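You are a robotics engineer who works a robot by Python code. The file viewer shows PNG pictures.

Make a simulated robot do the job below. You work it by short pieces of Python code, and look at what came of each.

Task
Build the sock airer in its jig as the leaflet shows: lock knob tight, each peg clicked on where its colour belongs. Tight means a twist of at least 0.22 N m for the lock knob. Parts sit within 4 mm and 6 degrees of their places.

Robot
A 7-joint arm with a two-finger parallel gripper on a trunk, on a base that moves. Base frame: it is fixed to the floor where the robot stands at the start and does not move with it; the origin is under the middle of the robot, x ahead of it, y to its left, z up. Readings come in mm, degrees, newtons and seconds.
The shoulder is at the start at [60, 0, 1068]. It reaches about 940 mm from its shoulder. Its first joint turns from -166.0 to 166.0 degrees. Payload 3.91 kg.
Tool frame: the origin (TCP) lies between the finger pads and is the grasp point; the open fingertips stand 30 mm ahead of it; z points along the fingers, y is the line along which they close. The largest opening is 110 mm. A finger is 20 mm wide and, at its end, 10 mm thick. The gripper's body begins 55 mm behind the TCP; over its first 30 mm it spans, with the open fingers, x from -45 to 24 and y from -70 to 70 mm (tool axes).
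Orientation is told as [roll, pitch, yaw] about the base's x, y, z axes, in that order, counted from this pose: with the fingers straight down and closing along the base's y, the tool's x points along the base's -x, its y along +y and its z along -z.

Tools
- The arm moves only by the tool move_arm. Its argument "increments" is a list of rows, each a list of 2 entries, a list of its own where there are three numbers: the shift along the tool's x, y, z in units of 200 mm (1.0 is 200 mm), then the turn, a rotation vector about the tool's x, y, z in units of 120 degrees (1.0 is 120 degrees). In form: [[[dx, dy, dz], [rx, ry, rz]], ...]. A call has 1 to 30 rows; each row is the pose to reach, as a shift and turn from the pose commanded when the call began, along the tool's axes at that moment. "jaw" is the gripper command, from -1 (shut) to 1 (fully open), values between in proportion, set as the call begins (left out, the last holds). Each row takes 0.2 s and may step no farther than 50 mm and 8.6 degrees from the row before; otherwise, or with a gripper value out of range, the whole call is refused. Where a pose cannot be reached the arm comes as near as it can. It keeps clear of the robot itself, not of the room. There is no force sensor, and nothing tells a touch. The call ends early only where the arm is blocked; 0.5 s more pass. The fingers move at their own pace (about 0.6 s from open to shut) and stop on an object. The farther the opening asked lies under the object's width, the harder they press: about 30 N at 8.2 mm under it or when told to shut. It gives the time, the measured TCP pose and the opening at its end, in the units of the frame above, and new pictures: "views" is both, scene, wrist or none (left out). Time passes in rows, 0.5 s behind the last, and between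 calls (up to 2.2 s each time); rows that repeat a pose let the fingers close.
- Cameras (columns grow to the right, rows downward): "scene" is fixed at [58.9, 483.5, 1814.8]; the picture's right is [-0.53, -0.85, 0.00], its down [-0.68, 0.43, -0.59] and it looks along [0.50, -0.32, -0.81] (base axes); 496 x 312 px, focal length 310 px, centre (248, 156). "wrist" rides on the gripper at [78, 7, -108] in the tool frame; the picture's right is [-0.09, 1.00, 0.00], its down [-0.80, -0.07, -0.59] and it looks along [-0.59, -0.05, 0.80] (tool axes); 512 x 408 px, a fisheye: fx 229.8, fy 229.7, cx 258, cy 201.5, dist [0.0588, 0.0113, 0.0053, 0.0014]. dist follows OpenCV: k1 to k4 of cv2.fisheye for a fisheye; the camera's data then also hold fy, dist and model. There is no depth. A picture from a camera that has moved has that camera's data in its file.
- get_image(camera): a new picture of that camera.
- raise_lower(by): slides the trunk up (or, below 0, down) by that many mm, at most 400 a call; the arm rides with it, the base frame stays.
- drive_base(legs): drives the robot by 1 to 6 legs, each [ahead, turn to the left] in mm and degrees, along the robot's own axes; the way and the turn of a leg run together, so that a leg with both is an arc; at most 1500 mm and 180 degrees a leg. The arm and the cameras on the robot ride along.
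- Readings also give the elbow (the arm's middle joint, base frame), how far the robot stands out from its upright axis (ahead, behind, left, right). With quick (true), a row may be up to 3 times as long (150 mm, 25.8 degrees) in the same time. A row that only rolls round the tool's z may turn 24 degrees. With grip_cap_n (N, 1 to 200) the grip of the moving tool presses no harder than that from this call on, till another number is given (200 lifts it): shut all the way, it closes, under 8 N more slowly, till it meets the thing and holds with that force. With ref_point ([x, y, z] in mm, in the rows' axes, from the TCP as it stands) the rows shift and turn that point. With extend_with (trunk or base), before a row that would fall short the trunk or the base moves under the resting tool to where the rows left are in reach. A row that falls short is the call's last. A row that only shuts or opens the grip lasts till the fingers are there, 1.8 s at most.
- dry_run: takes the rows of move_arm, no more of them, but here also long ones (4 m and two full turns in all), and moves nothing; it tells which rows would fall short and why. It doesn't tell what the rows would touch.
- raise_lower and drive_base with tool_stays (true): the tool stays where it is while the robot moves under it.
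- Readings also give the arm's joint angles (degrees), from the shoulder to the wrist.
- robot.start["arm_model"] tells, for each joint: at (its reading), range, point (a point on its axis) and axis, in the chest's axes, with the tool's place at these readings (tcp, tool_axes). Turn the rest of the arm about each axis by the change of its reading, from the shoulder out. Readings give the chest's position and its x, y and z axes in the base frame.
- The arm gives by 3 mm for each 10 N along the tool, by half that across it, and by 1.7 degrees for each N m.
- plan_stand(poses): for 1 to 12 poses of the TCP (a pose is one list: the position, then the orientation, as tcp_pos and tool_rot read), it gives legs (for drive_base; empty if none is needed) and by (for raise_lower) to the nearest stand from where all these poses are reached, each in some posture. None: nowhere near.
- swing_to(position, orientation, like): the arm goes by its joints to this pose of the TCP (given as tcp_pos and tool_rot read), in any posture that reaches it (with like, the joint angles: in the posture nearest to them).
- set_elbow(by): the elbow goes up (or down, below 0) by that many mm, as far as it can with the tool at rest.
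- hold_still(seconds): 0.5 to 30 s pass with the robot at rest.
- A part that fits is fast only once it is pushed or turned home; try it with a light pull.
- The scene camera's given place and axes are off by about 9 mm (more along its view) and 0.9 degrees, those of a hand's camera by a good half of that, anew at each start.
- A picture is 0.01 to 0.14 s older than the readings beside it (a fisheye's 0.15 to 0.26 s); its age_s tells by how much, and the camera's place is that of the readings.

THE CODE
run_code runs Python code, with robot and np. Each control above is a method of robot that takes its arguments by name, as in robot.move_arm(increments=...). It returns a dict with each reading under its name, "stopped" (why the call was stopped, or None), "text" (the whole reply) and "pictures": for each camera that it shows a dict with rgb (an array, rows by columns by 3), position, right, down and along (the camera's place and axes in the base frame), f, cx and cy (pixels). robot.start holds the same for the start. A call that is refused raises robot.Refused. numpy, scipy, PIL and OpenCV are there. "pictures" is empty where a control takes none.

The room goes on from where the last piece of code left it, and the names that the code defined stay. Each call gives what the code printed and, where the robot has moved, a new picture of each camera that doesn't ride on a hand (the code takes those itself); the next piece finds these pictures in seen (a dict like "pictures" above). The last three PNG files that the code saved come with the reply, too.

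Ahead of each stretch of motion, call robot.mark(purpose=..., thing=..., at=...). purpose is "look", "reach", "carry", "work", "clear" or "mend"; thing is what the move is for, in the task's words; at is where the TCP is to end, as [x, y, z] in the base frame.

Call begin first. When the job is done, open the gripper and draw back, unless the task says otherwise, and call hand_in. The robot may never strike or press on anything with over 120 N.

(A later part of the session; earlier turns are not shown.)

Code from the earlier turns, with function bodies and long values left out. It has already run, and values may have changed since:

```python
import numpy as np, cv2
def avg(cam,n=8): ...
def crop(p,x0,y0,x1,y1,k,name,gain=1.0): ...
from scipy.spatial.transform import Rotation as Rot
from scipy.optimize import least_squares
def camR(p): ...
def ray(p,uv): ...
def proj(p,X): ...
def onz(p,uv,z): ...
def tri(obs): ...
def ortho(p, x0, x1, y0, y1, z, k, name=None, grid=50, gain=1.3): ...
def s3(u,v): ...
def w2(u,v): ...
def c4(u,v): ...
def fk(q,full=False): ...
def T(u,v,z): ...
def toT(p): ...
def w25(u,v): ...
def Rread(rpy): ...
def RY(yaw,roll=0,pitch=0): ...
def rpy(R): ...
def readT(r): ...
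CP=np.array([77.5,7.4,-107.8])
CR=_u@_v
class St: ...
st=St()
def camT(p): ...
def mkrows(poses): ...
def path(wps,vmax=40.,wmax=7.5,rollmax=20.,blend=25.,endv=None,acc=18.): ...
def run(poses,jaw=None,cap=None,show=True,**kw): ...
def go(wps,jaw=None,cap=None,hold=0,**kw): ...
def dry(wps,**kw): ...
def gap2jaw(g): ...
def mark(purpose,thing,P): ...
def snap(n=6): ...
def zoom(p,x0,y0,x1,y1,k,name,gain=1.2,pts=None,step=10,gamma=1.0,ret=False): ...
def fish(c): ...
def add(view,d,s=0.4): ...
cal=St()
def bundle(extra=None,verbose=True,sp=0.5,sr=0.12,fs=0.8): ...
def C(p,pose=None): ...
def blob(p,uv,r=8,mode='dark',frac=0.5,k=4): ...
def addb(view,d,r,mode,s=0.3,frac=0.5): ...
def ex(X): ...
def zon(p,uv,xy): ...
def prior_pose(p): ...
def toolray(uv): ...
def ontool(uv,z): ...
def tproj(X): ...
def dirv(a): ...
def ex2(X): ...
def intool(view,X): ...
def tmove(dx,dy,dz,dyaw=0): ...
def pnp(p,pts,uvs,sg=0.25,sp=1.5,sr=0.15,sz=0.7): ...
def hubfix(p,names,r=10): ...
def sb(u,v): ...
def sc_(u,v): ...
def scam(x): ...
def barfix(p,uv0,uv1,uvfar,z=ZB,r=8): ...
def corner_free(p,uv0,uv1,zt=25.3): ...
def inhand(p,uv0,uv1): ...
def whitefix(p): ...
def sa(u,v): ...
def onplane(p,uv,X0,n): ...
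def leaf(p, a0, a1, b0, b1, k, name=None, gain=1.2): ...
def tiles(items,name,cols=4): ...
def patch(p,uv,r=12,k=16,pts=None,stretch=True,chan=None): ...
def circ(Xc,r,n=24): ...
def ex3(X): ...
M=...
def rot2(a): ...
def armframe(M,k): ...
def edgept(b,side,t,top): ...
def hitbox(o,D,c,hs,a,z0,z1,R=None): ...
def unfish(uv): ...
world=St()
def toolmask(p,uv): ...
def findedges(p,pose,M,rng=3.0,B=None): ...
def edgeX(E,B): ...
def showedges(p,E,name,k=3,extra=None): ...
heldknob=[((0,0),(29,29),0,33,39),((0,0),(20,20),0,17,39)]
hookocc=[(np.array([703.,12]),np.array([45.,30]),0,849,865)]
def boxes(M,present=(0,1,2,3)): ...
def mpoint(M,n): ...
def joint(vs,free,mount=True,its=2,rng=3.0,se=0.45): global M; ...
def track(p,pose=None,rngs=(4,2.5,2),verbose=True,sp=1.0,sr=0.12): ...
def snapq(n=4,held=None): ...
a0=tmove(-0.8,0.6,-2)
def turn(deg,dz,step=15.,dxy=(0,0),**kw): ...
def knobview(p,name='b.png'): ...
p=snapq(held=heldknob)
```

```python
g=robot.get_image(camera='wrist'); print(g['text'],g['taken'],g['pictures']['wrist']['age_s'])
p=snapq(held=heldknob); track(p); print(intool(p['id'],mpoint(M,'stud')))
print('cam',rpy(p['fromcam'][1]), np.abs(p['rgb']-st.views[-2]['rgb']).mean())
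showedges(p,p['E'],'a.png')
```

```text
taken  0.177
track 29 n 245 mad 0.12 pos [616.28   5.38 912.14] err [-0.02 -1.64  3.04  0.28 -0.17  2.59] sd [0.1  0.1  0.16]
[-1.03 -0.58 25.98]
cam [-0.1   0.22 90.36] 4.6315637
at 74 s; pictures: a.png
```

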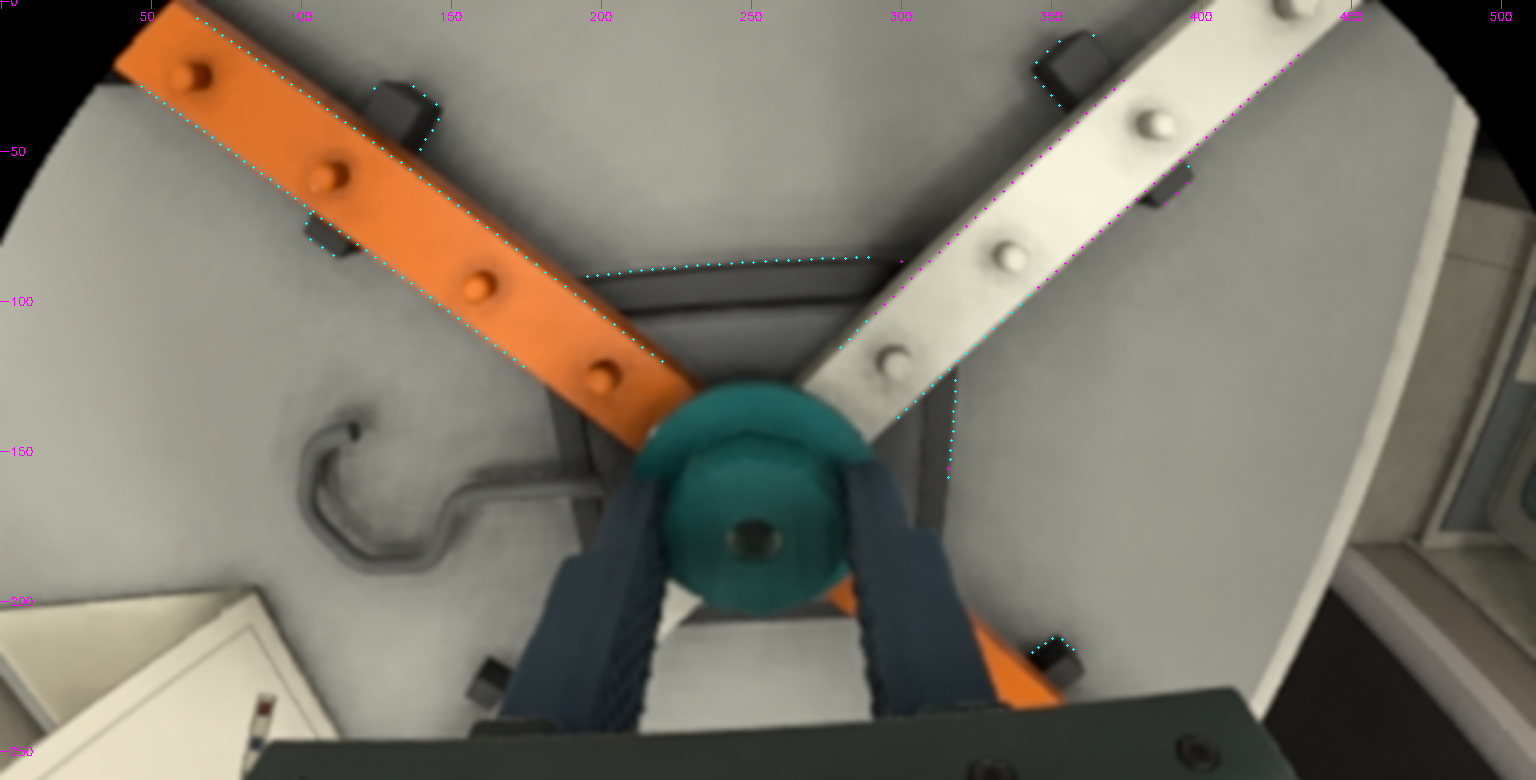

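```python
def settle():
    r=robot.hold_still(seconds=0.5); st.last=r; P,R=readT(r); print('t',r['time_s'],'read err',P-st.P,np.degrees(Rot.from_matrix(R@st.R.T).as_rotvec()),'gap',r['finger_gap'])
settle()
p=snapq(held=heldknob); track(p); print(intool(p['id'],mpoint(M,'stud')))
print('cam',rpy(p['fromcam'][1]), np.abs(p['rgb']-st.views[-2]['rgb']).mean())
knobview(p)
```

```text
t 74.7 read err [-0.65 -0.8   1.3 ] [-0.2 -0.2  0.3] gap 37.6
track 30 n 253 mad 0.12 pos [616.31   5.35 912.21] err [ 0.01 -1.67  3.11  0.34 -0.14  0.4 ] sd [0.1  0.1  0.17]
[-1.06 -0.52 26.06]
cam [-0.1   0.22 90.35] 6.4071326
at 75 s; pictures: scene, b.png
```

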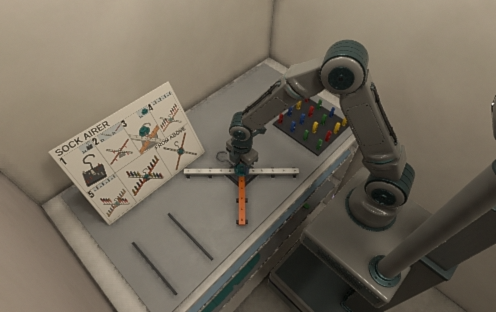

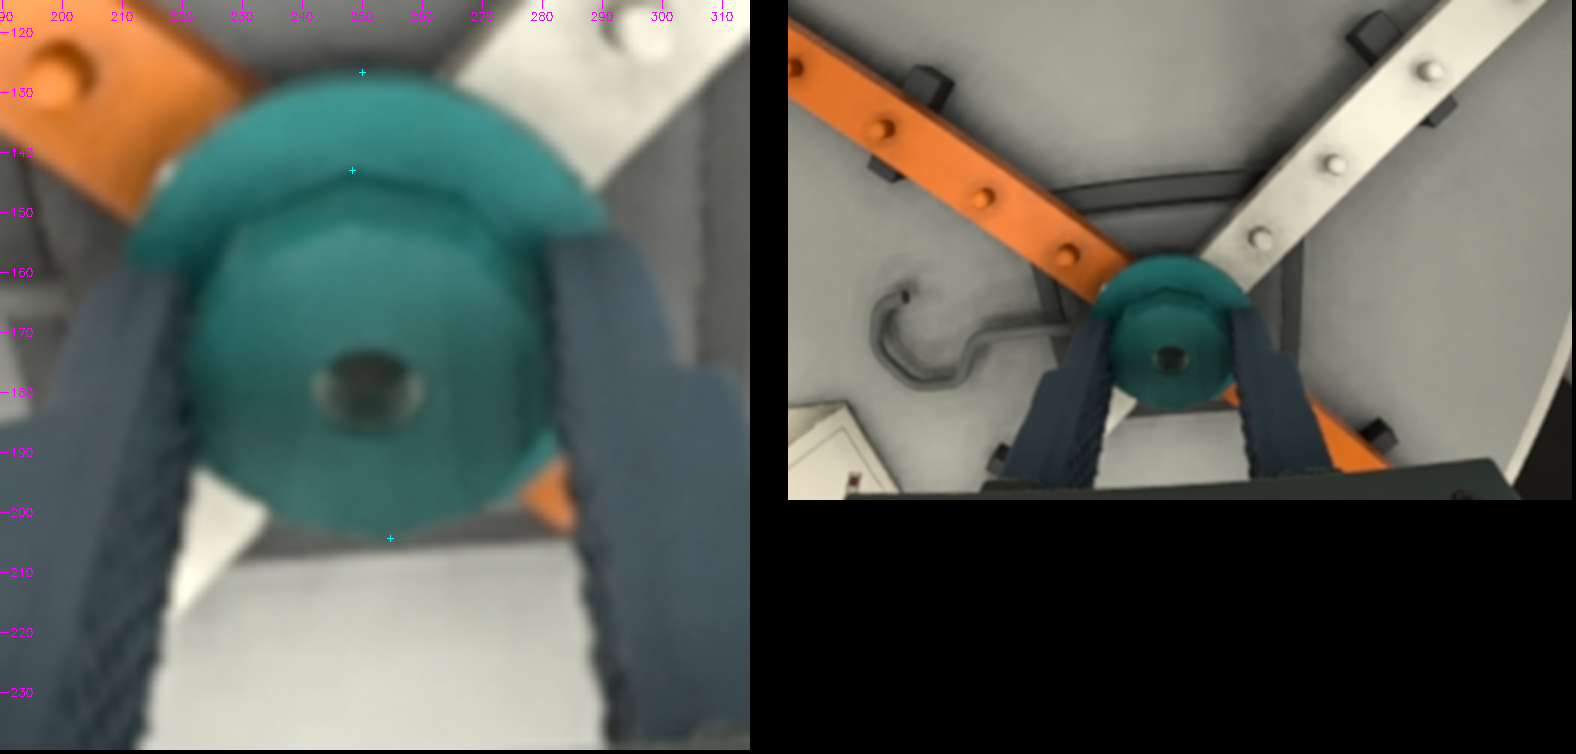

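```python
def turn(deg,dz,step=15.,dxy=(0,0),tail=(4.,0.7),**kw):
    a=abs(deg)-sum(tail); n=max(int(np.ceil(a/step)),1); fr=np.cumsum([a/n]*n+list(tail))/abs(deg); P0=st.P.copy(); y0=st.yaw
    ps=[(P0+np.array([dxy[0]*min(1,3*f),dxy[1]*min(1,3*f),dz*f]),RY(y0+deg*f)) for f in fr]
    r=run(ps,**kw); st.yaw=y0+deg; return r
turn(-90,0,step=18,dxy=(0.5,0.9))
p=snapq(held=heldknob); track(p); print(intool(p['id'],mpoint(M,'stud')))
knobview(p)
```

```text
t76.4 n7 cmd [616.8    7.92 909.1 ] [0. 0. 0.] err [-0.73 -1.29  3.  ] [-0.2  0.2  0.1] gap 37.6 q [-32.4, 30.3, -10.8, 114.6, 9.1, 36.2, 15.4] trunk 97.0
track 31 n 271 mad 0.11 pos [616.41   7.62 911.8 ] err [-0.39 -0.31  2.7  -0.32  0.3   0.93] sd [0.08 0.11 0.13]
[-0.59 -0.92 25.64]
at 76 s; pictures: scene, b.png
```

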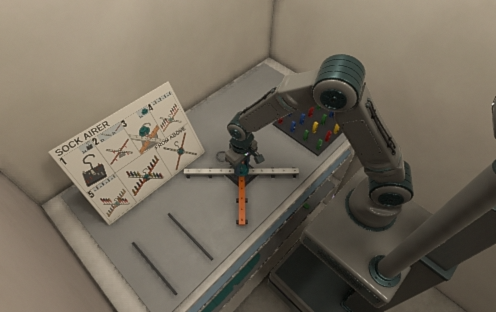

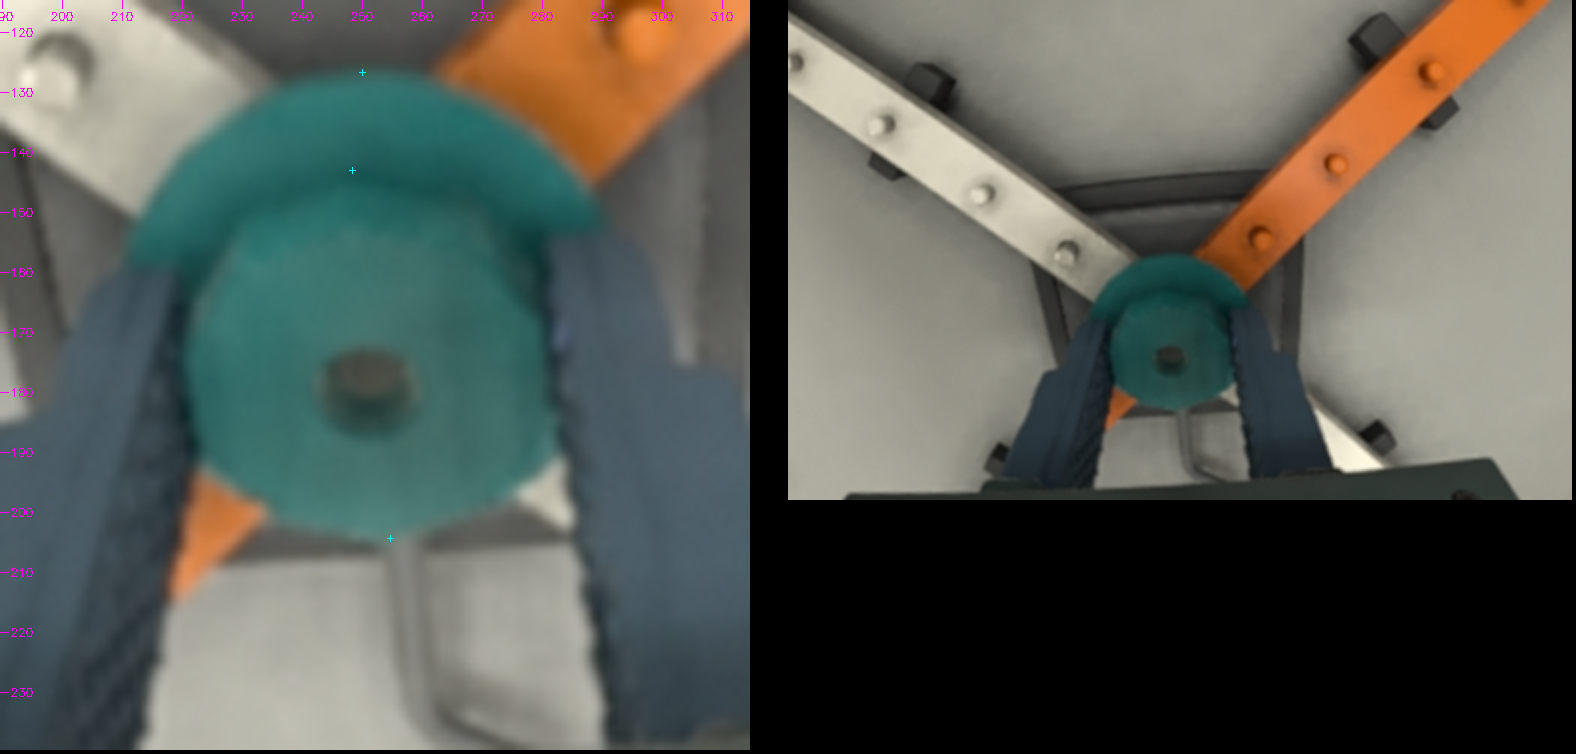

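```python
turn(-144,-0.4,step=20,dxy=(0.3,-0.6),tail=(5,0.001))
p=snapq(held=heldknob); track(p); print(intool(p['id'],mpoint(M,'stud')))
knobview(p)
```

```text
t78.3 n9 cmd [617.1    7.32 908.7 ] [   0.    0. -144.] err [-0.16 -0.49  1.7 ] [ 0.02  0.14 -0.  ] gap 37.6 q [-59.6, 39.0, -46.3, 114.7, 41.0, 44.1, 132.3] trunk 97.0
track 32 n 414 mad 0.17 pos [617.91   7.54 910.7 ] err [0.81 0.21 2.   0.12 0.14 1.72] sd [0.07 0.07 0.08]
[-1.39  0.22 24.54]
at 78 s; pictures: scene, b.png
```

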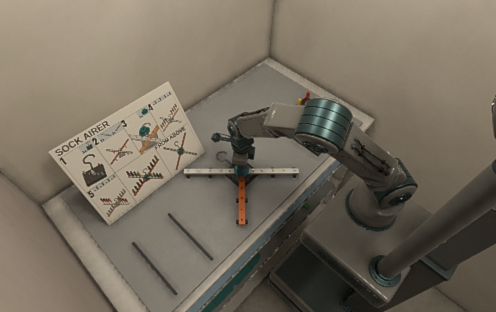

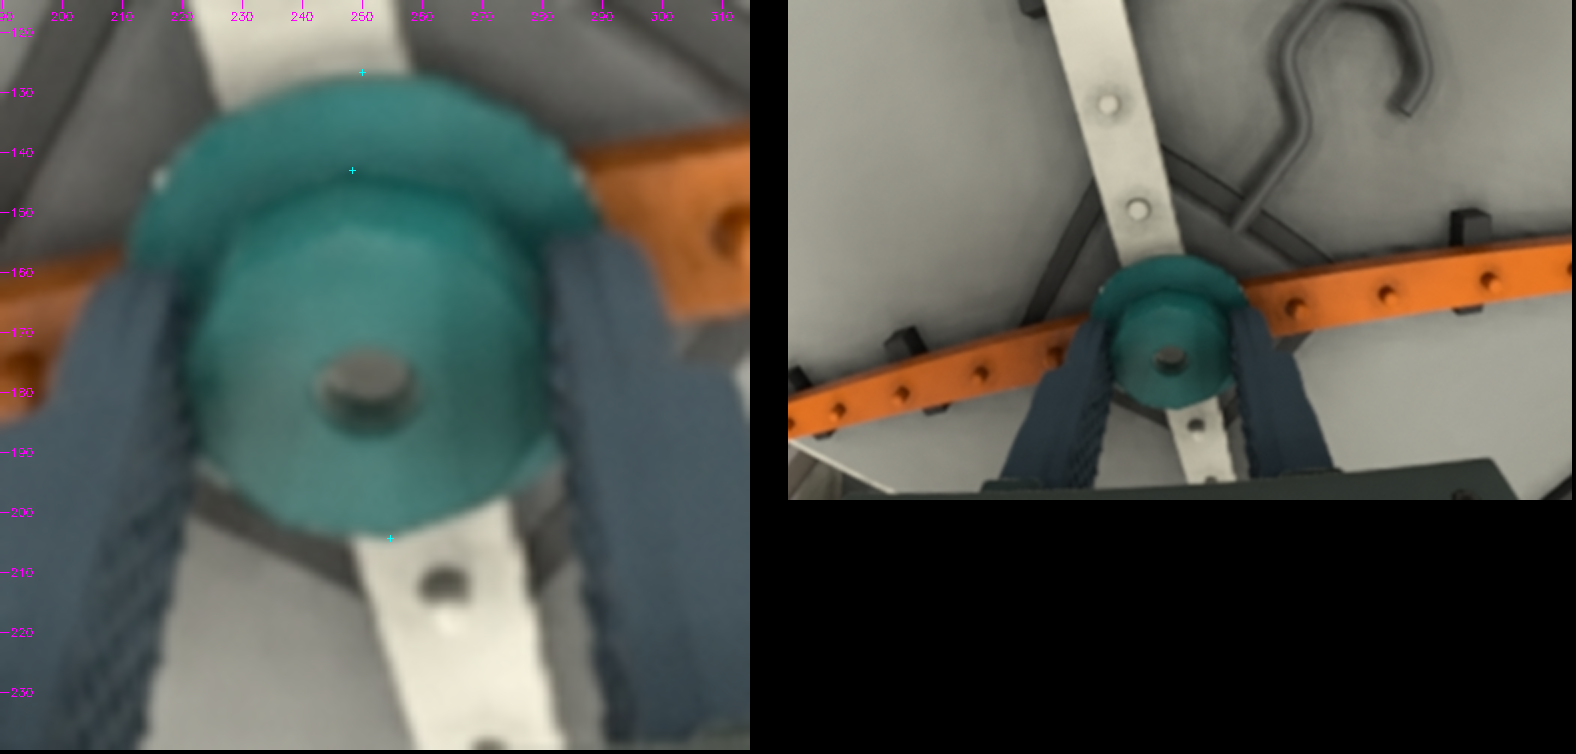

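```python
run([(np.array([616.9,6.9,910.2]),st.R)],jaw=gap2jaw(48))
turn(324,0,step=23,tail=(8,2))
run([(st.P,st.R)],jaw=-1)
p=snapq(held=heldknob); track(p); print(intool(p['id'],mpoint(M,'stud')))
knobview(p)
```

```text
t79.1 n1 cmd [616.9   6.9 910.2] [   0.    0. -144.] err [-0.52  0.59 -0.9 ] [ 0.02  0.14 -0.  ] gap 48.5 q [-59.7, 38.9, -46.3, 114.9, 41.1, 43.9, 132.3] trunk 97.0
t82.7 n16 cmd [616.9   6.9 910.2] [  0.   0. 180.] err [0.96 1.15 1.1 ] [-0.2 -0.   0.3] gap 48.5 q [3.6, 34.3, 34.1, 114.9, -30.0, 39.7, -130.6] trunk 97.0
t83.6 n1 cmd [616.9   6.9 910.2] [  0.   0. 180.] err [-1.58 -0.39  0.2 ] [-0.2 -0.   0.3] gap 37.6 q [3.6, 34.2, 34.1, 115.0, -30.0, 39.6, -130.7] trunk 97.0
track 33 n 250 mad 0.14 pos [617.27   6.48 910.94] err [ 0.37 -0.42  0.74  0.26  0.13  0.28] sd [0.08 0.12 0.13]
[-0.33  0.03 24.78]
at 84 s; pictures: scene, b.png
```

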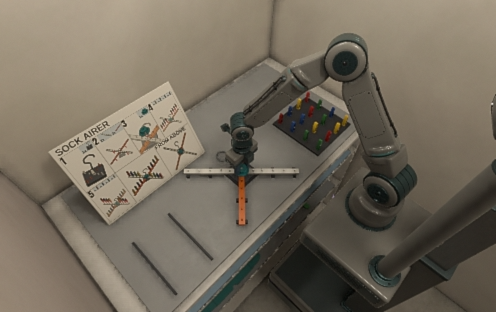

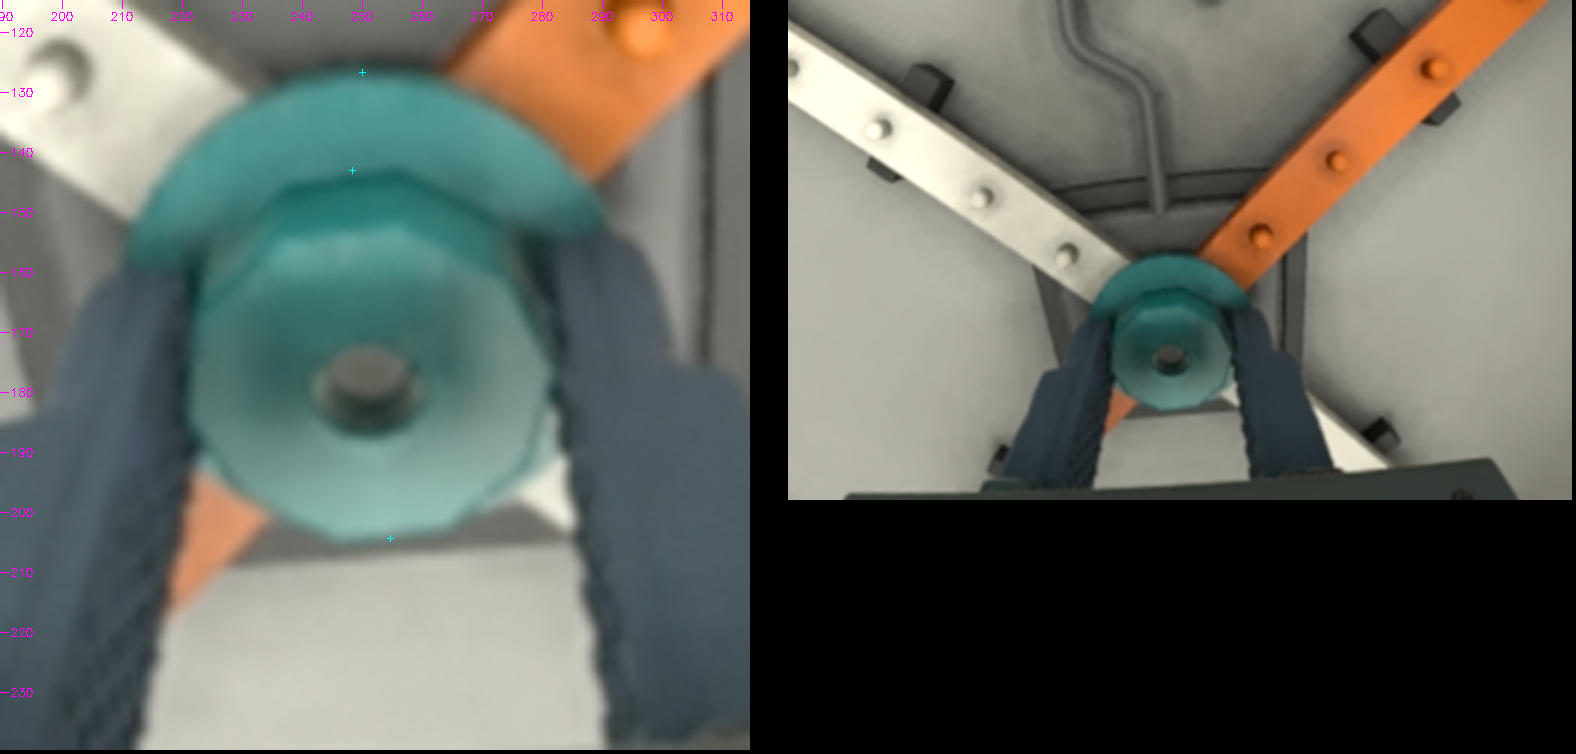

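```python
PKa=p
turn(-324,-3.1,step=22,tail=(6,1,0.1),dxy=(-0.1,-0.1))
p=snapq(held=heldknob); track(p); print(intool(p['id'],mpoint(M,'stud')))
tiles([zoom(q,190,115,315,240,6,None,1.5,gamma=0.8,pts=[(256.5,143.3),(246.5,204.8),(250,126.5)],ret=True) for q in (PKa,p)],'b.png',2)
```

```text
t87.4 n18 cmd [616.8   6.8 907.1] [   0.    0. -144.] err [-0.49 -0.43  2.3 ] [ 0.04 -0.22 -0.2 ] gap 37.6 q [-60.1, 39.1, -46.7, 115.0, 41.3, 43.7, 132.4] trunk 97.0
track 34 n 409 mad 0.17 pos [617.51   7.43 909.17] err [ 0.71  0.63  2.07 -0.02 -0.17  0.21] sd [0.06 0.07 0.07]
[-1.07  0.28 23.  ]
at 87 s; pictures: scene, b.png
```

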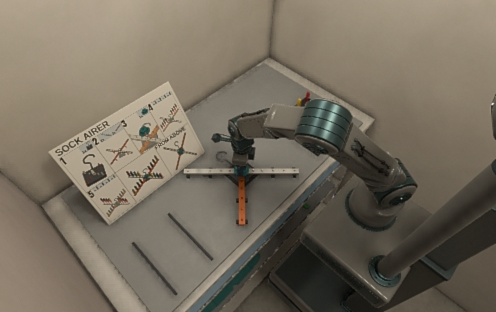

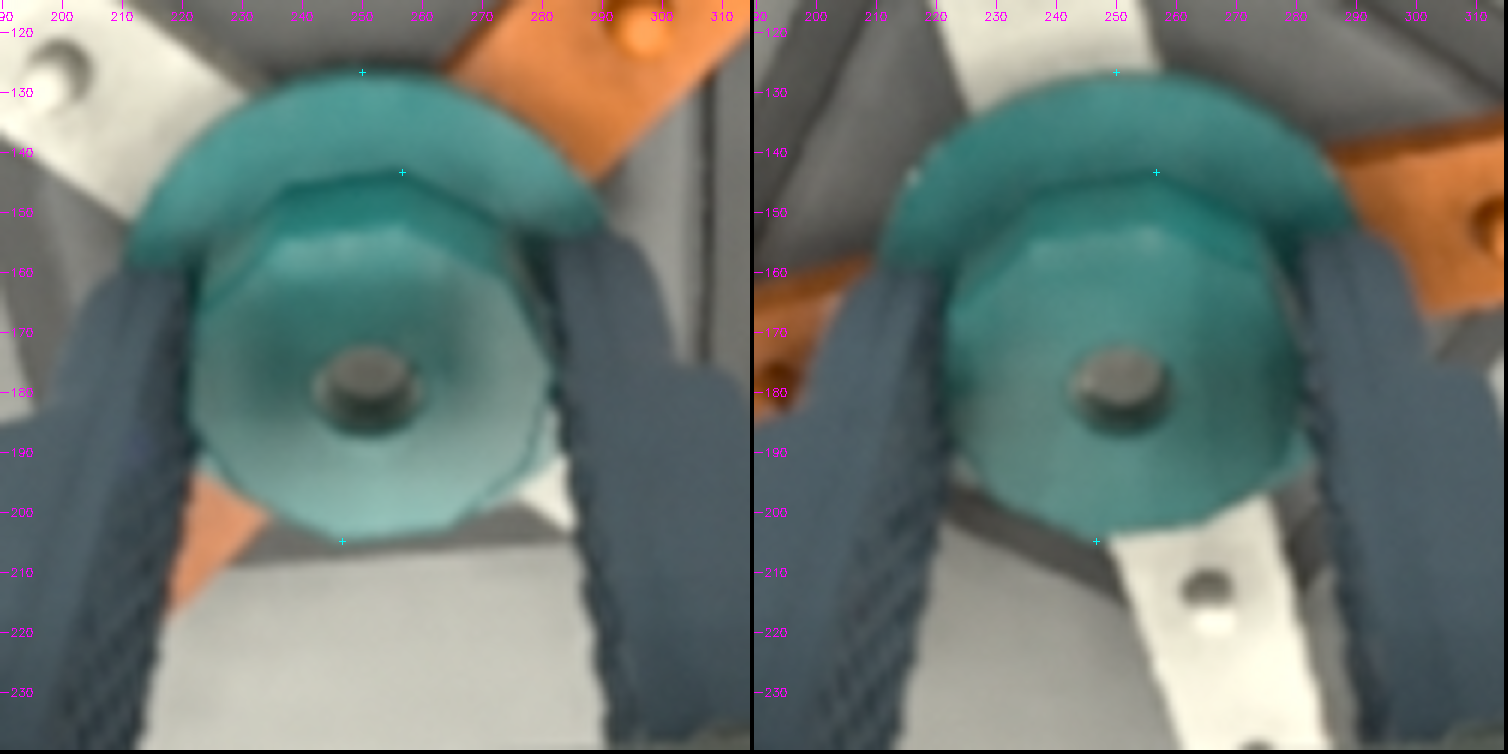

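```python
run([(np.array([616.7,6.7,908.5]),st.R)],jaw=gap2jaw(48))
turn(350,0,step=23.5,tail=(8,2))
run([(st.P,st.R)],jaw=-1)
PKb=snapq(held=heldknob); track(PKb); print(intool(PKb['id'],mpoint(M,'stud')))
turn(-350,-2.2,step=22,tail=(6,1,0.1))
p=snapq(held=heldknob); track(p); print(intool(p['id'],mpoint(M,'stud')))
tiles([zoom(q,190,115,315,240,6,None,1.5,gamma=0.8,pts=[(256.5,143.3),(246.5,204.8),(250,126.5)],ret=True) for q in (PKb,p)],'b.png',2)
```

```text
t87.9 n1 cmd [616.7   6.7 908.5] [   0.    0. -144.] err [-0.17  0.14  0.7 ] [ 0.09 -0.3  -0.4 ] gap 48.2 q [-60.0, 39.1, -46.6, 115.0, 41.4, 43.7, 132.5] trunk 97.0
t91.6 n17 cmd [616.7   6.7 908.5] [   0.    0. -154.] err [0.36 1.03 0.9 ] [ 0.17 -0.58  0.3 ] gap 48.2 q [8.5, 36.3, 40.5, 115.2, -35.9, 41.1, -151.9] trunk 97.0
t92.5 n1 cmd [616.7   6.7 908.5] [   0.    0. -154.] err [0.09 0.79 1.  ] [ 0.13 -0.27  0.4 ] gap 37.0 q [8.6, 36.3, 40.7, 115.1, -35.8, 41.3, -152.1] trunk 97.0
track 35 n 372 mad 0.14 pos [617.38   7.42 910.33] err [ 0.68  0.72  1.83  0.04 -0.17  0.62] sd [0.06 0.08 0.08]
[-0.9   0.52 24.17]
t96.5 n19 cmd [616.7   6.7 906.3] [   0.    0. -144.] err [-0.07 -0.71  2.1 ] [ 0.34 -0.12  0.6 ] gap 37.0 q [-59.3, 38.8, -45.8, 115.1, 41.1, 43.4, 131.6] trunk 97.0
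track 36 n 409 mad 0.15 pos [617.23   7.35 908.75] err [ 0.53  0.65  2.45  0.12 -0.09  0.92] sd [0.06 0.08 0.08]
[-0.8   0.44 22.58]
at 97 s; pictures: scene, b.png
```

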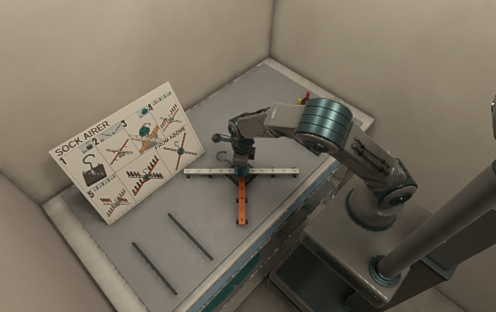

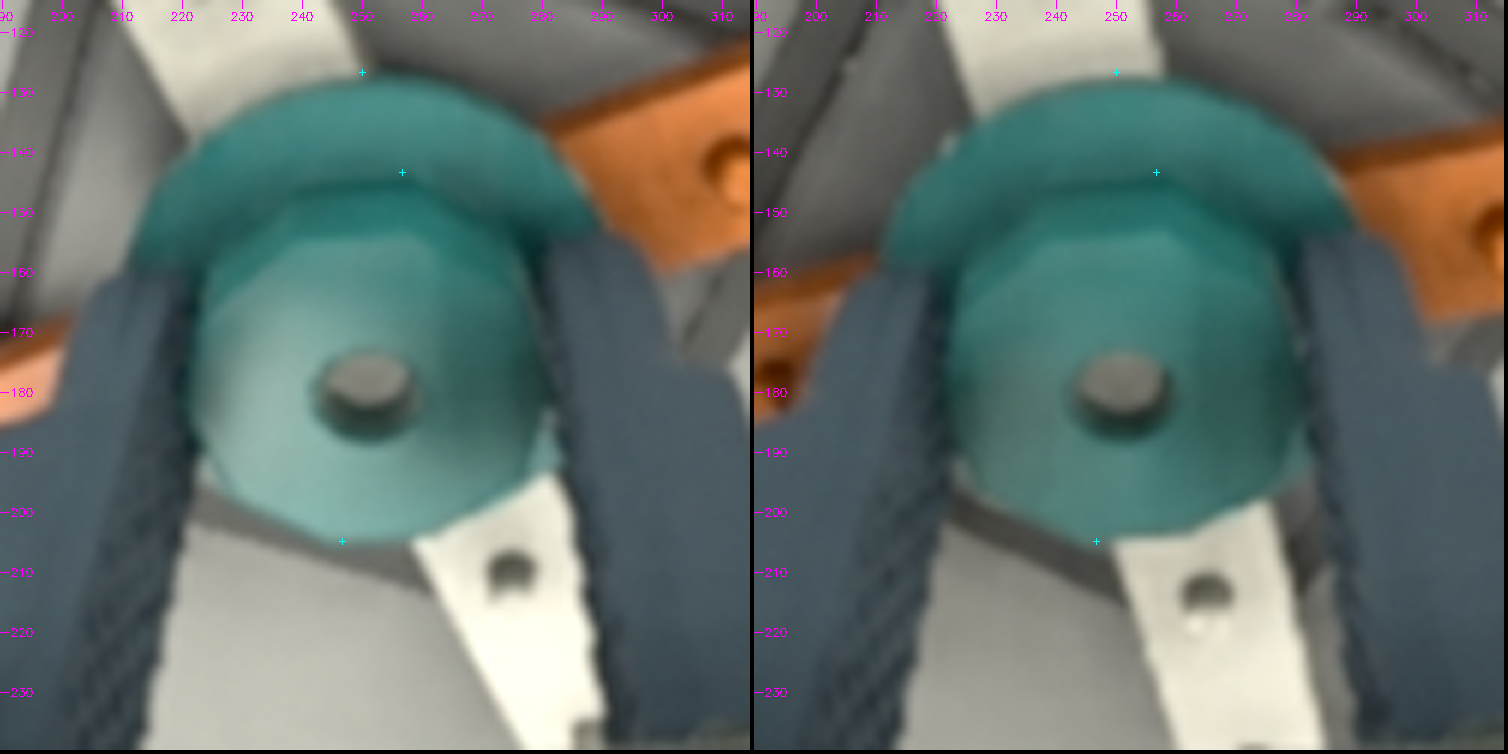

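```python
PKc=p
turn(-10,0,step=4,tail=(2,0.3,0.02))
p=snapq(held=heldknob); track(p); print(intool(p['id'],mpoint(M,'stud')))
tiles([zoom(q,190,115,315,240,6,None,1.5,gamma=0.8,pts=[(256.5,143.3),(246.5,204.8),(250,126.5)],ret=True) for q in (PKc,p)],'b.png',2)
```

```text
t97.6 n5 cmd [616.7   6.7 906.3] [   0.    0. -154.] err [-0.07 -0.71  2.  ] [ 0.13 -0.27  0.4 ] gap 37.0 q [-60.9, 39.8, -48.1, 115.1, 43.1, 44.4, 140.2] trunk 97.0
track 37 n 371 mad 0.14 pos [617.44   7.13 908.91] err [ 0.74  0.43  2.61  0.14 -0.14  0.52] sd [0.06 0.07 0.08]
[-0.83  0.28 22.74]
at 98 s; pictures: scene, b.png
```

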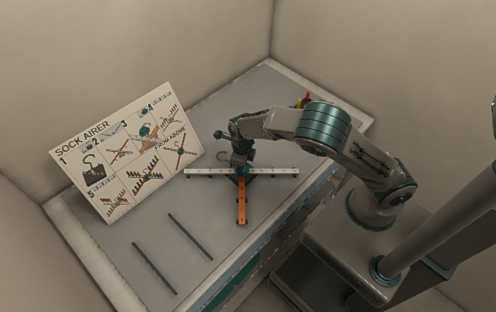

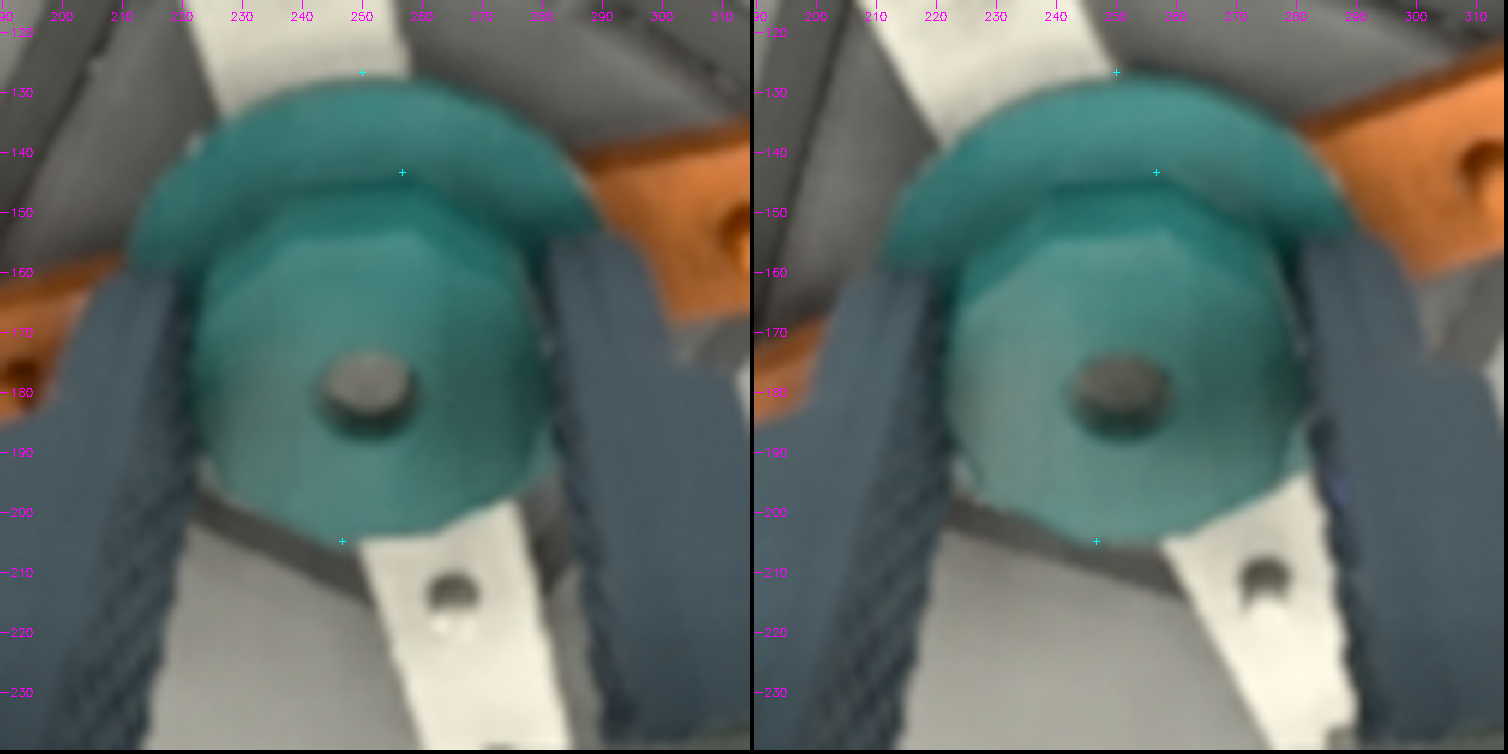

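```python
PKd=p
turn(-24,0,step=8,tail=(2,0.3,0.02))
p=snapq(held=heldknob); track(p); print(intool(p['id'],mpoint(M,'stud')),rpy(p['fromcam'][1]))
tiles([zoom(q,190,115,315,240,6,None,1.5,gamma=0.8,pts=[(256.5,143.3),(246.5,204.8),(250,126.5)],ret=True) for q in (PKd,p)],'b.png',2)
```

```text
t98.9 n6 cmd [616.7   6.7 906.3] [   0.    0. -178.] err [ 0.   -0.83  1.9 ] [0.  0.  0.6] gap 37.0 q [-64.8, 43.2, -54.0, 114.9, 48.5, 47.7, 159.7] trunk 97.0
track 38 n 249 mad 0.13 pos [617.63   6.51 908.87] err [ 0.93 -0.19  2.57  0.13 -0.01  0.79] sd [0.07 0.1  0.11]
[-0.75 -0.04 22.71] [  -0.08    0.08 -177.3 ]
at 99 s; pictures: scene, b.png
```

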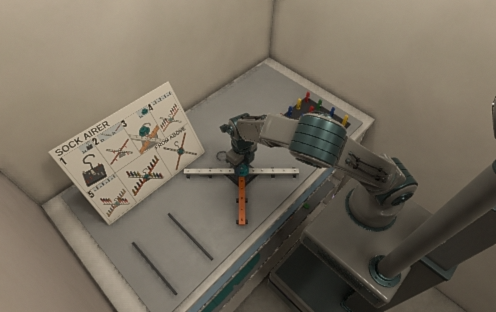

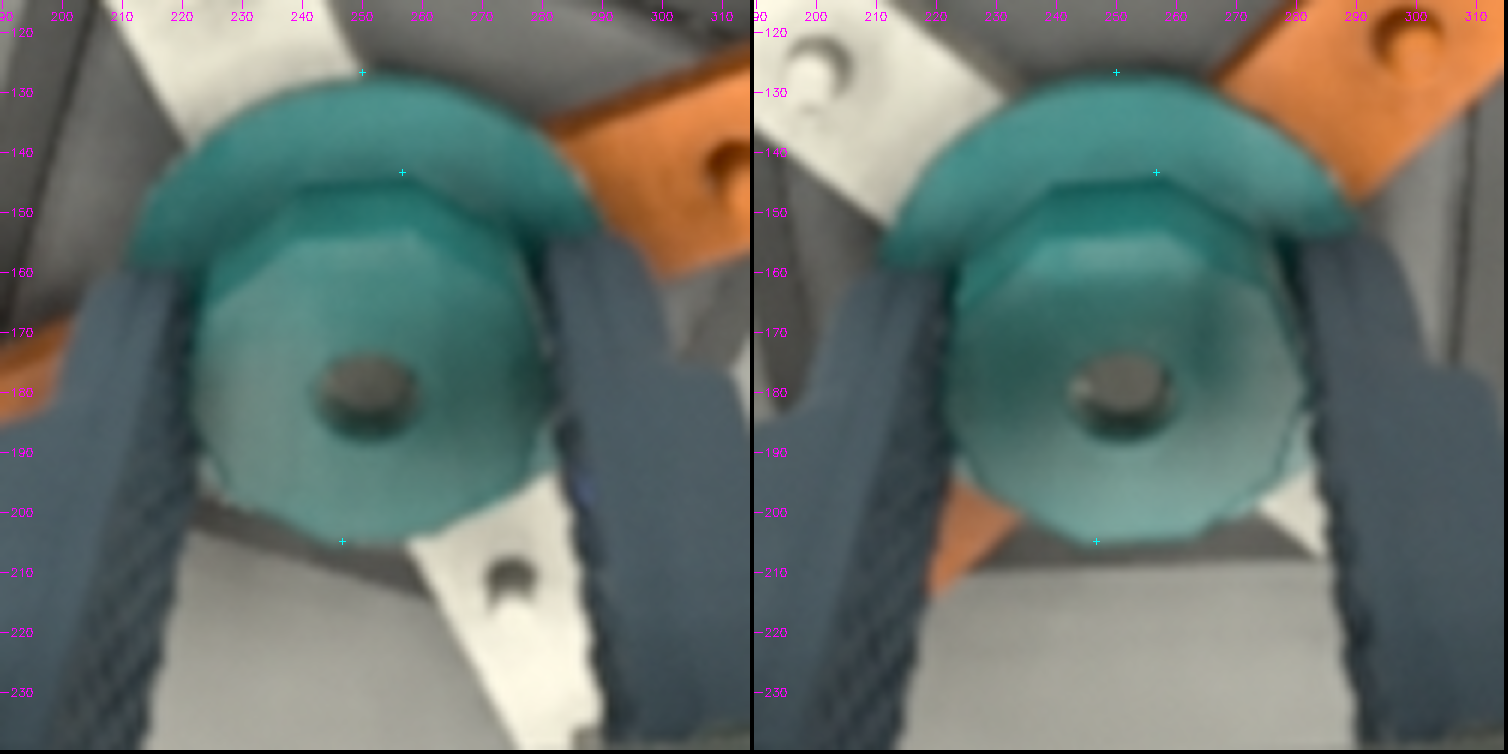

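```python
PKe=p
run([(st.P+[-0.5,0.2,1.2],st.R)],jaw=gap2jaw(48))
p=snapq(held=heldknob); track(p); print(intool(p['id'],mpoint(M,'stud')),rpy(p['fromcam'][1]))
tiles([zoom(q,190,115,315,240,6,None,1.5,gamma=0.8,pts=[(256.5,143.3),(246.5,204.8),(250,126.5)],ret=True) for q in (PKe,p)],'b.png',2)
for l in st.log: print(np.round(rpy(l[1])[2],1), np.degrees(Rot.from_matrix(l[3]@l[1].T).as_rotvec())[2].round(2), l[4][6], end=' | ')
```

```text
t99.7 n1 cmd [616.2   6.9 907.5] [   0.    0. -178.] err [-0.95 -1.5   0.3 ] [0.1 0.1 0.5] gap 47.7 q [-65.0, 43.1, -54.1, 115.2, 48.5, 47.7, 159.9] trunk 97.0
track 39 n 247 mad 0.16 pos [616.54   6.56 908.78] err [ 0.34 -0.34  1.28  0.03  0.01  0.58] sd [0.07 0.1  0.13]
[ 0.35  0.02 22.61] [  -0.01    0.16 -177.36]
-3.0 0.1 -5.0 | -2.5 0.1 -5.5 | -2.7 0.25 -6.3 | -2.7 0.25 -6.2 | 45.8 0.2 -17.9 | 45.8 0.2 -17.7 | 45.8 0.2 -17.7 | 45.8 0.2 -17.6 | 45.8 0.2 -17.6 | 45.8 0.1 -17.5 | 86.0 -0.0 -97.8 | 86.8 -0.09 -98.9 | 86.8 -0.09 -98.8 | 135.7 -0.1 -84.0 | 135.7 0.1 -82.8 | 135.7 0.1 -82.9 | 92.2 0.1 -90.5 | 92.5 0.17 -90.7 | 92.5 0.17 -90.6 | -44.3 0.2 44.8 | -44.3 0.3 44.6 | -44.3 0.2 44.1 | -44.3 0.3 44.1 | 0.5 -0.3 -38.5 | 1.4 -0.05 -40.1 | 1.4 -0.05 -40.2 | -134.3 -0.3 124.9 | -134.3 -0.1 122.6 | -134.3 -0.0 122.7 | 30.0 -0.1 31.8 | 30.8 -0.3 31.4 | 30.8 0.1 31.2 | 180.0 -0.0 -131.6 | 180.0 -0.1 -130.8 | 180.0 -0.0 -130.5 | 180.0 0.0 -130.4 | 90.0 0.3 -56.9 | 0.0 0.1 15.4 | -144.0 -0.0 132.3 | -144.0 -0.0 132.3 | 180.0 0.3 -130.6 | 180.0 0.3 -130.7 | -144.0 -0.2 132.4 | -144.0 -0.4 132.5 | -154.0 0.3 -151.9 | -154.0 0.4 -152.1 | -144.0 0.6 131.6 | -154.0 0.4 140.2 | -178.0 0.6 159.7 | -178.0 0.5 159.9 |
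at 100 s; pictures: scene, b.png
```

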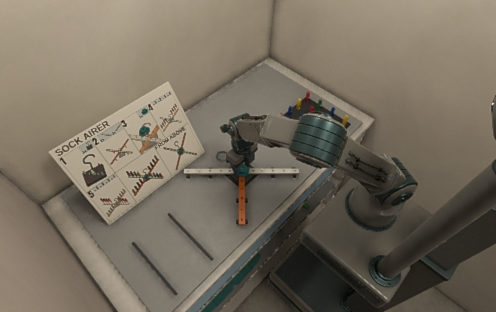

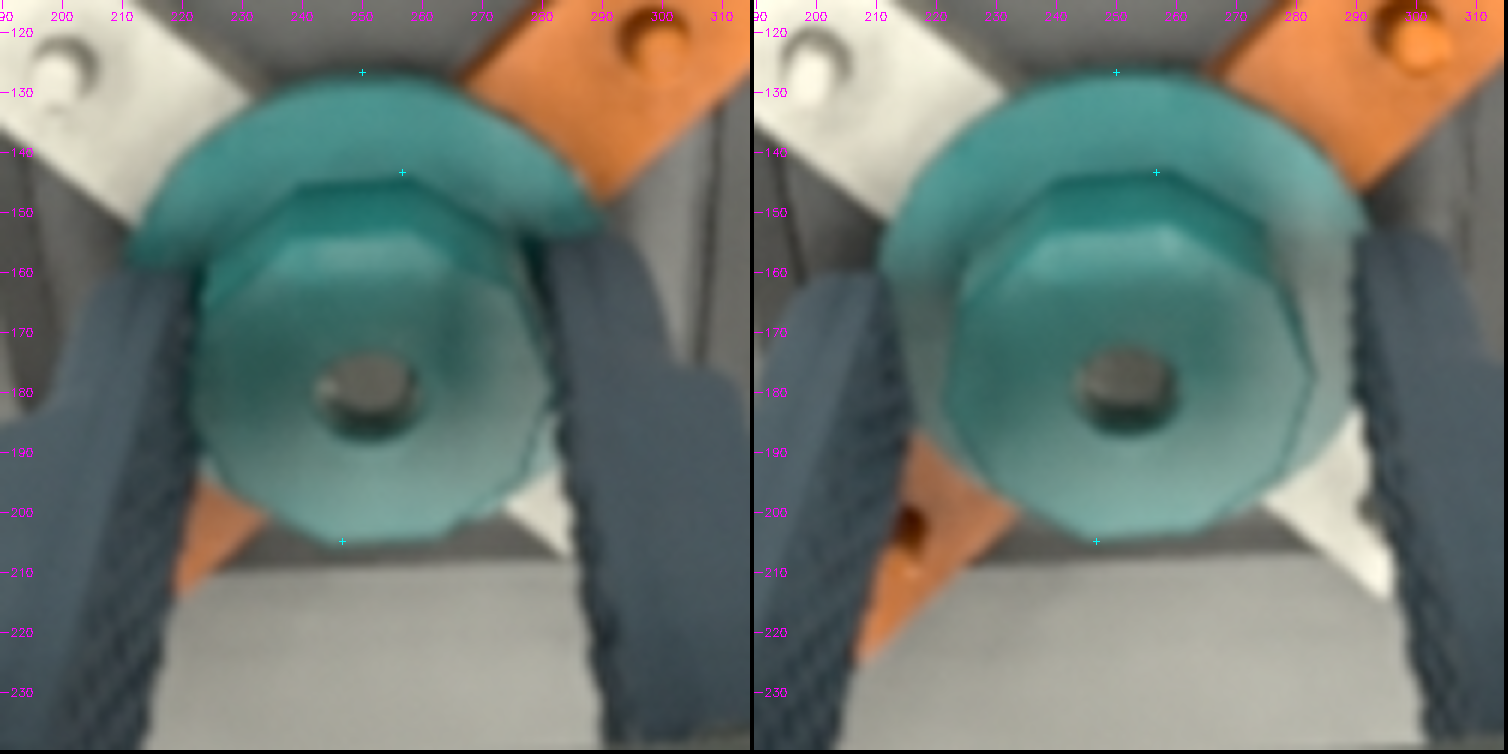

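```python
st.P0=st.P.copy()
turn(328,0,step=23.5,tail=(8,2),dxy=(0.2,0))
run([(st.P,st.R)],jaw=-1)
PKf=snapq(held=heldknob); track(PKf); print(intool(PKf['id'],mpoint(M,'stud')))
turn(-90,-0.6,step=18,tail=(4,0.5,0.05))
p=snapq(held=heldknob); track(p); print(intool(p['id'],mpoint(M,'stud')),rpy(p['fromcam'][1]))
tiles([zoom(q,190,115,315,240,6,None,1.5,gamma=0.8,pts=[(256.5,143.3),(246.5,204.8),(250,126.5)],ret=True) for q in (PKf,p)],'b.png',2)
```

```text
t103.2 n16 cmd [616.4   6.9 907.5] [  0.   0. 150.] err [-0.75  0.15  2.6 ] [-0.19 -0.12  0.1 ] gap 47.8 q [-1.5, 32.6, 27.5, 114.9, -24.2, 37.9, -105.5] trunk 97.0
t104.3 n1 cmd [616.4   6.9 907.5] [  0.   0. 150.] err [-0.6   0.32  2.6 ] [-0.05 -0.09  0.3 ] gap 37.3 q [-1.3, 32.7, 27.6, 114.9, -24.2, 37.9, -105.8] trunk 97.0
track 40 n 411 mad 0.23 pos [617.27   6.58 909.87] err [ 0.87 -0.32  2.37  0.08 -0.17  0.54] sd [0.08 0.08 0.08]
[-0.38  0.27 23.7 ]
t106.1 n8 cmd [616.4   6.9 906.9] [ 0.  0. 60.] err [-0.46  0.49  2.8 ] [ 0.12 -0.19  0.5 ] gap 37.2 q [-20.0, 29.9, 4.3, 114.9, -3.8, 35.2, -33.7] trunk 97.0
track 41 n 432 mad 0.19 pos [616.69   6.88 909.55] err [ 0.29 -0.02  2.65 -0.01 -0.16  0.49] sd [0.07 0.07 0.07]
[ 0.21 -0.27 23.39] [-0.17  0.03 60.49]
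at 106 s; pictures: scene, b.png
```

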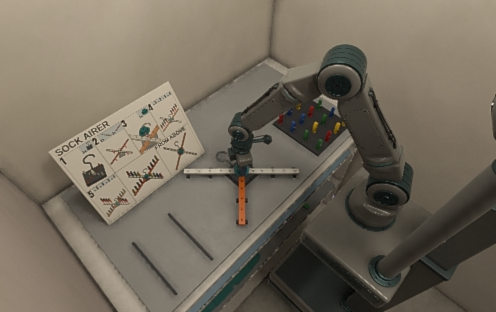

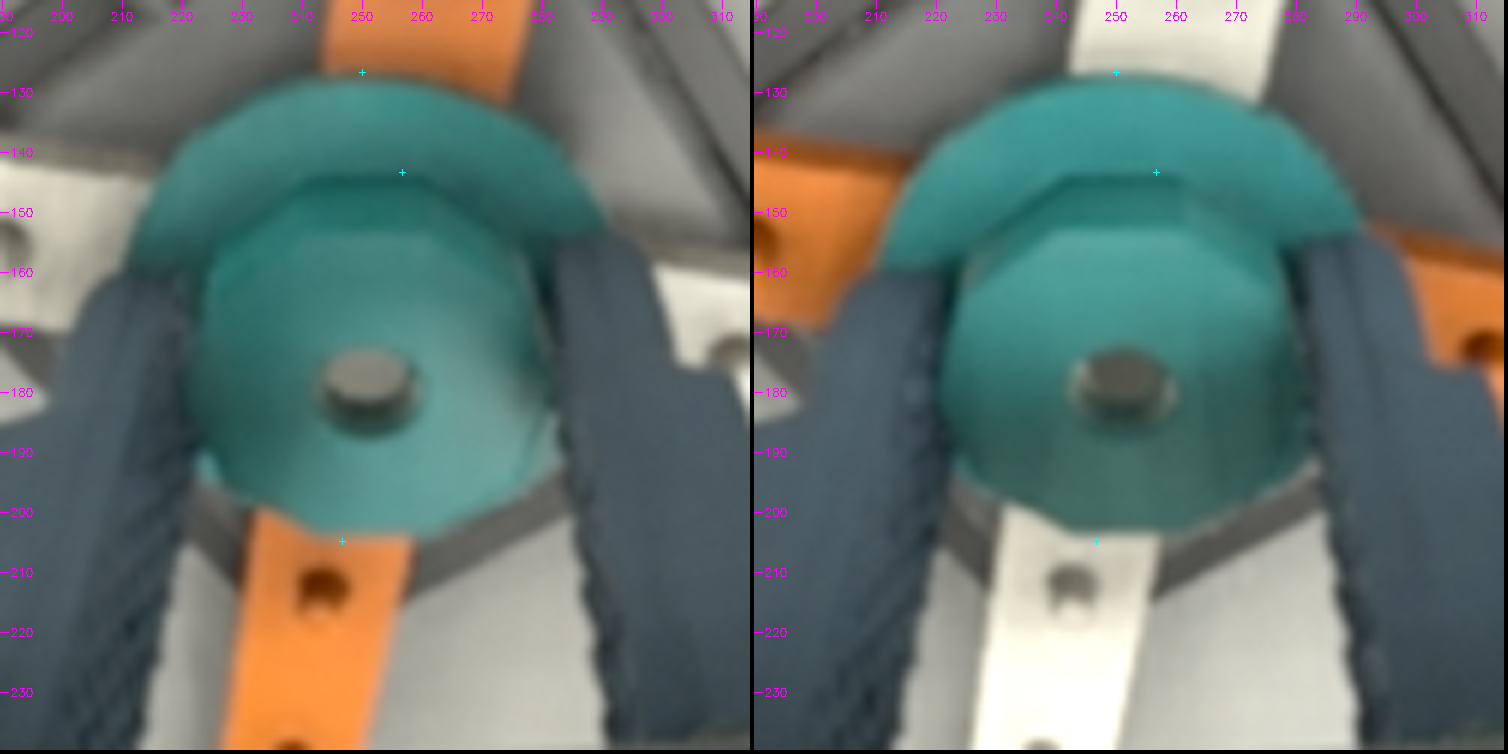

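```python
def kstep(deg,dz):
    prev=st.views[-1]
    turn(deg,dz,step=18,tail=(4,0.5,0.05))
    p=snapq(held=heldknob); track(p); print(intool(p['id'],mpoint(M,'stud')),rpy(p['fromcam'][1]))
    tiles([zoom(q,205,120,300,215,6,None,1.5,gamma=0.8,pts=[(242,153),(261.5,153),(250,126.5)],ret=True) for q in (prev,p)],'b.png',2)
kstep(-90,-0.5)
```

```text
t107.9 n8 cmd [616.4   6.9 906.4] [  0.   0. -30.] err [-0.69 -1.31  3.7 ] [-0.01 -0.22  0.4 ] gap 37.2 q [-38.2, 31.0, -18.0, 115.0, 15.5, 36.1, 39.6] trunk 97.0
track 42 n 440 mad 0.26 pos [616.99   7.39 909.35] err [0.59 0.49 2.95 0.04 0.08 0.56] sd [0.09 0.09 0.08]
[-0.34 -0.77 23.18] [ -0.1   -0.17 -29.72]
at 108 s; pictures: scene, b.png
```

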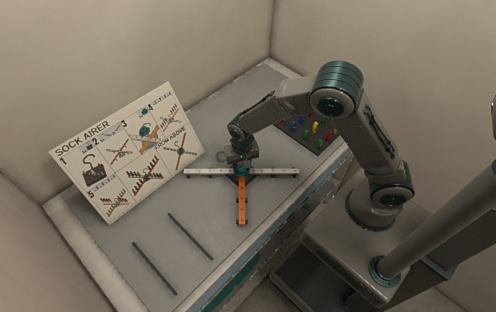

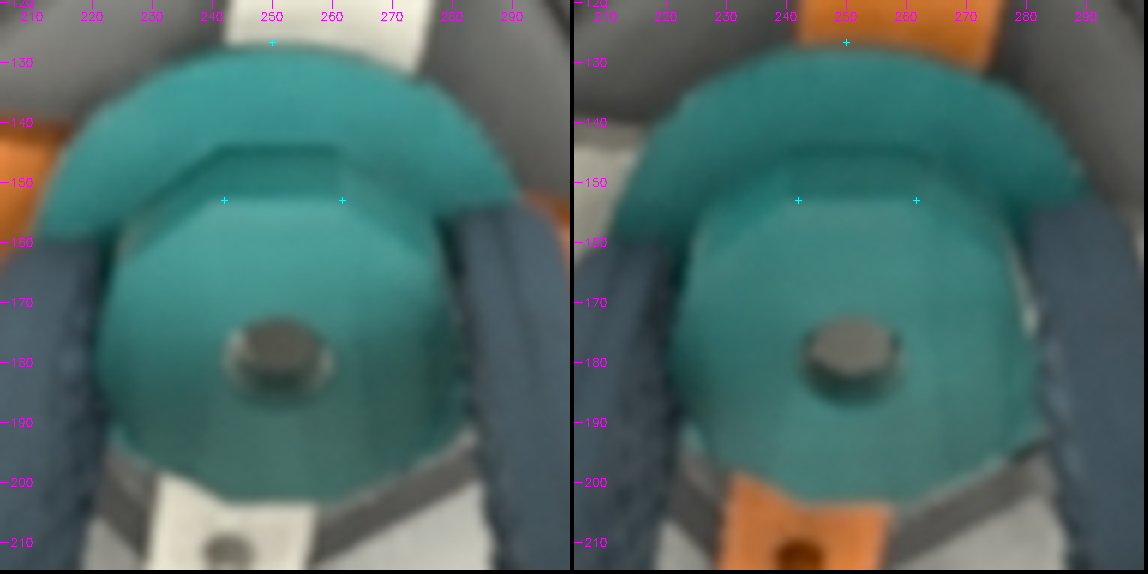

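```python
kstep(-80,-0.3)
showedges(st.views[-1],st.views[-1]['E'],'a.png')
```

```text
t109.6 n8 cmd [616.4   6.9 906.1] [   0.    0. -110.] err [-1.01 -1.74  3.6 ] [ 0.09 -0.03  0.6 ] gap 37.2 q [-53.8, 35.8, -38.2, 115.0, 33.8, 40.6, 103.6] trunk 97.0
track 43 n 355 mad 0.2 pos [617.03   7.24 908.99] err [ 0.63  0.34  2.89 -0.04  0.15  0.98] sd [0.09 0.07 0.09]
[-0.66  0.13 22.83] [   0.09    0.12 -109.34]
at 110 s; pictures: scene, b.png, a.png
```

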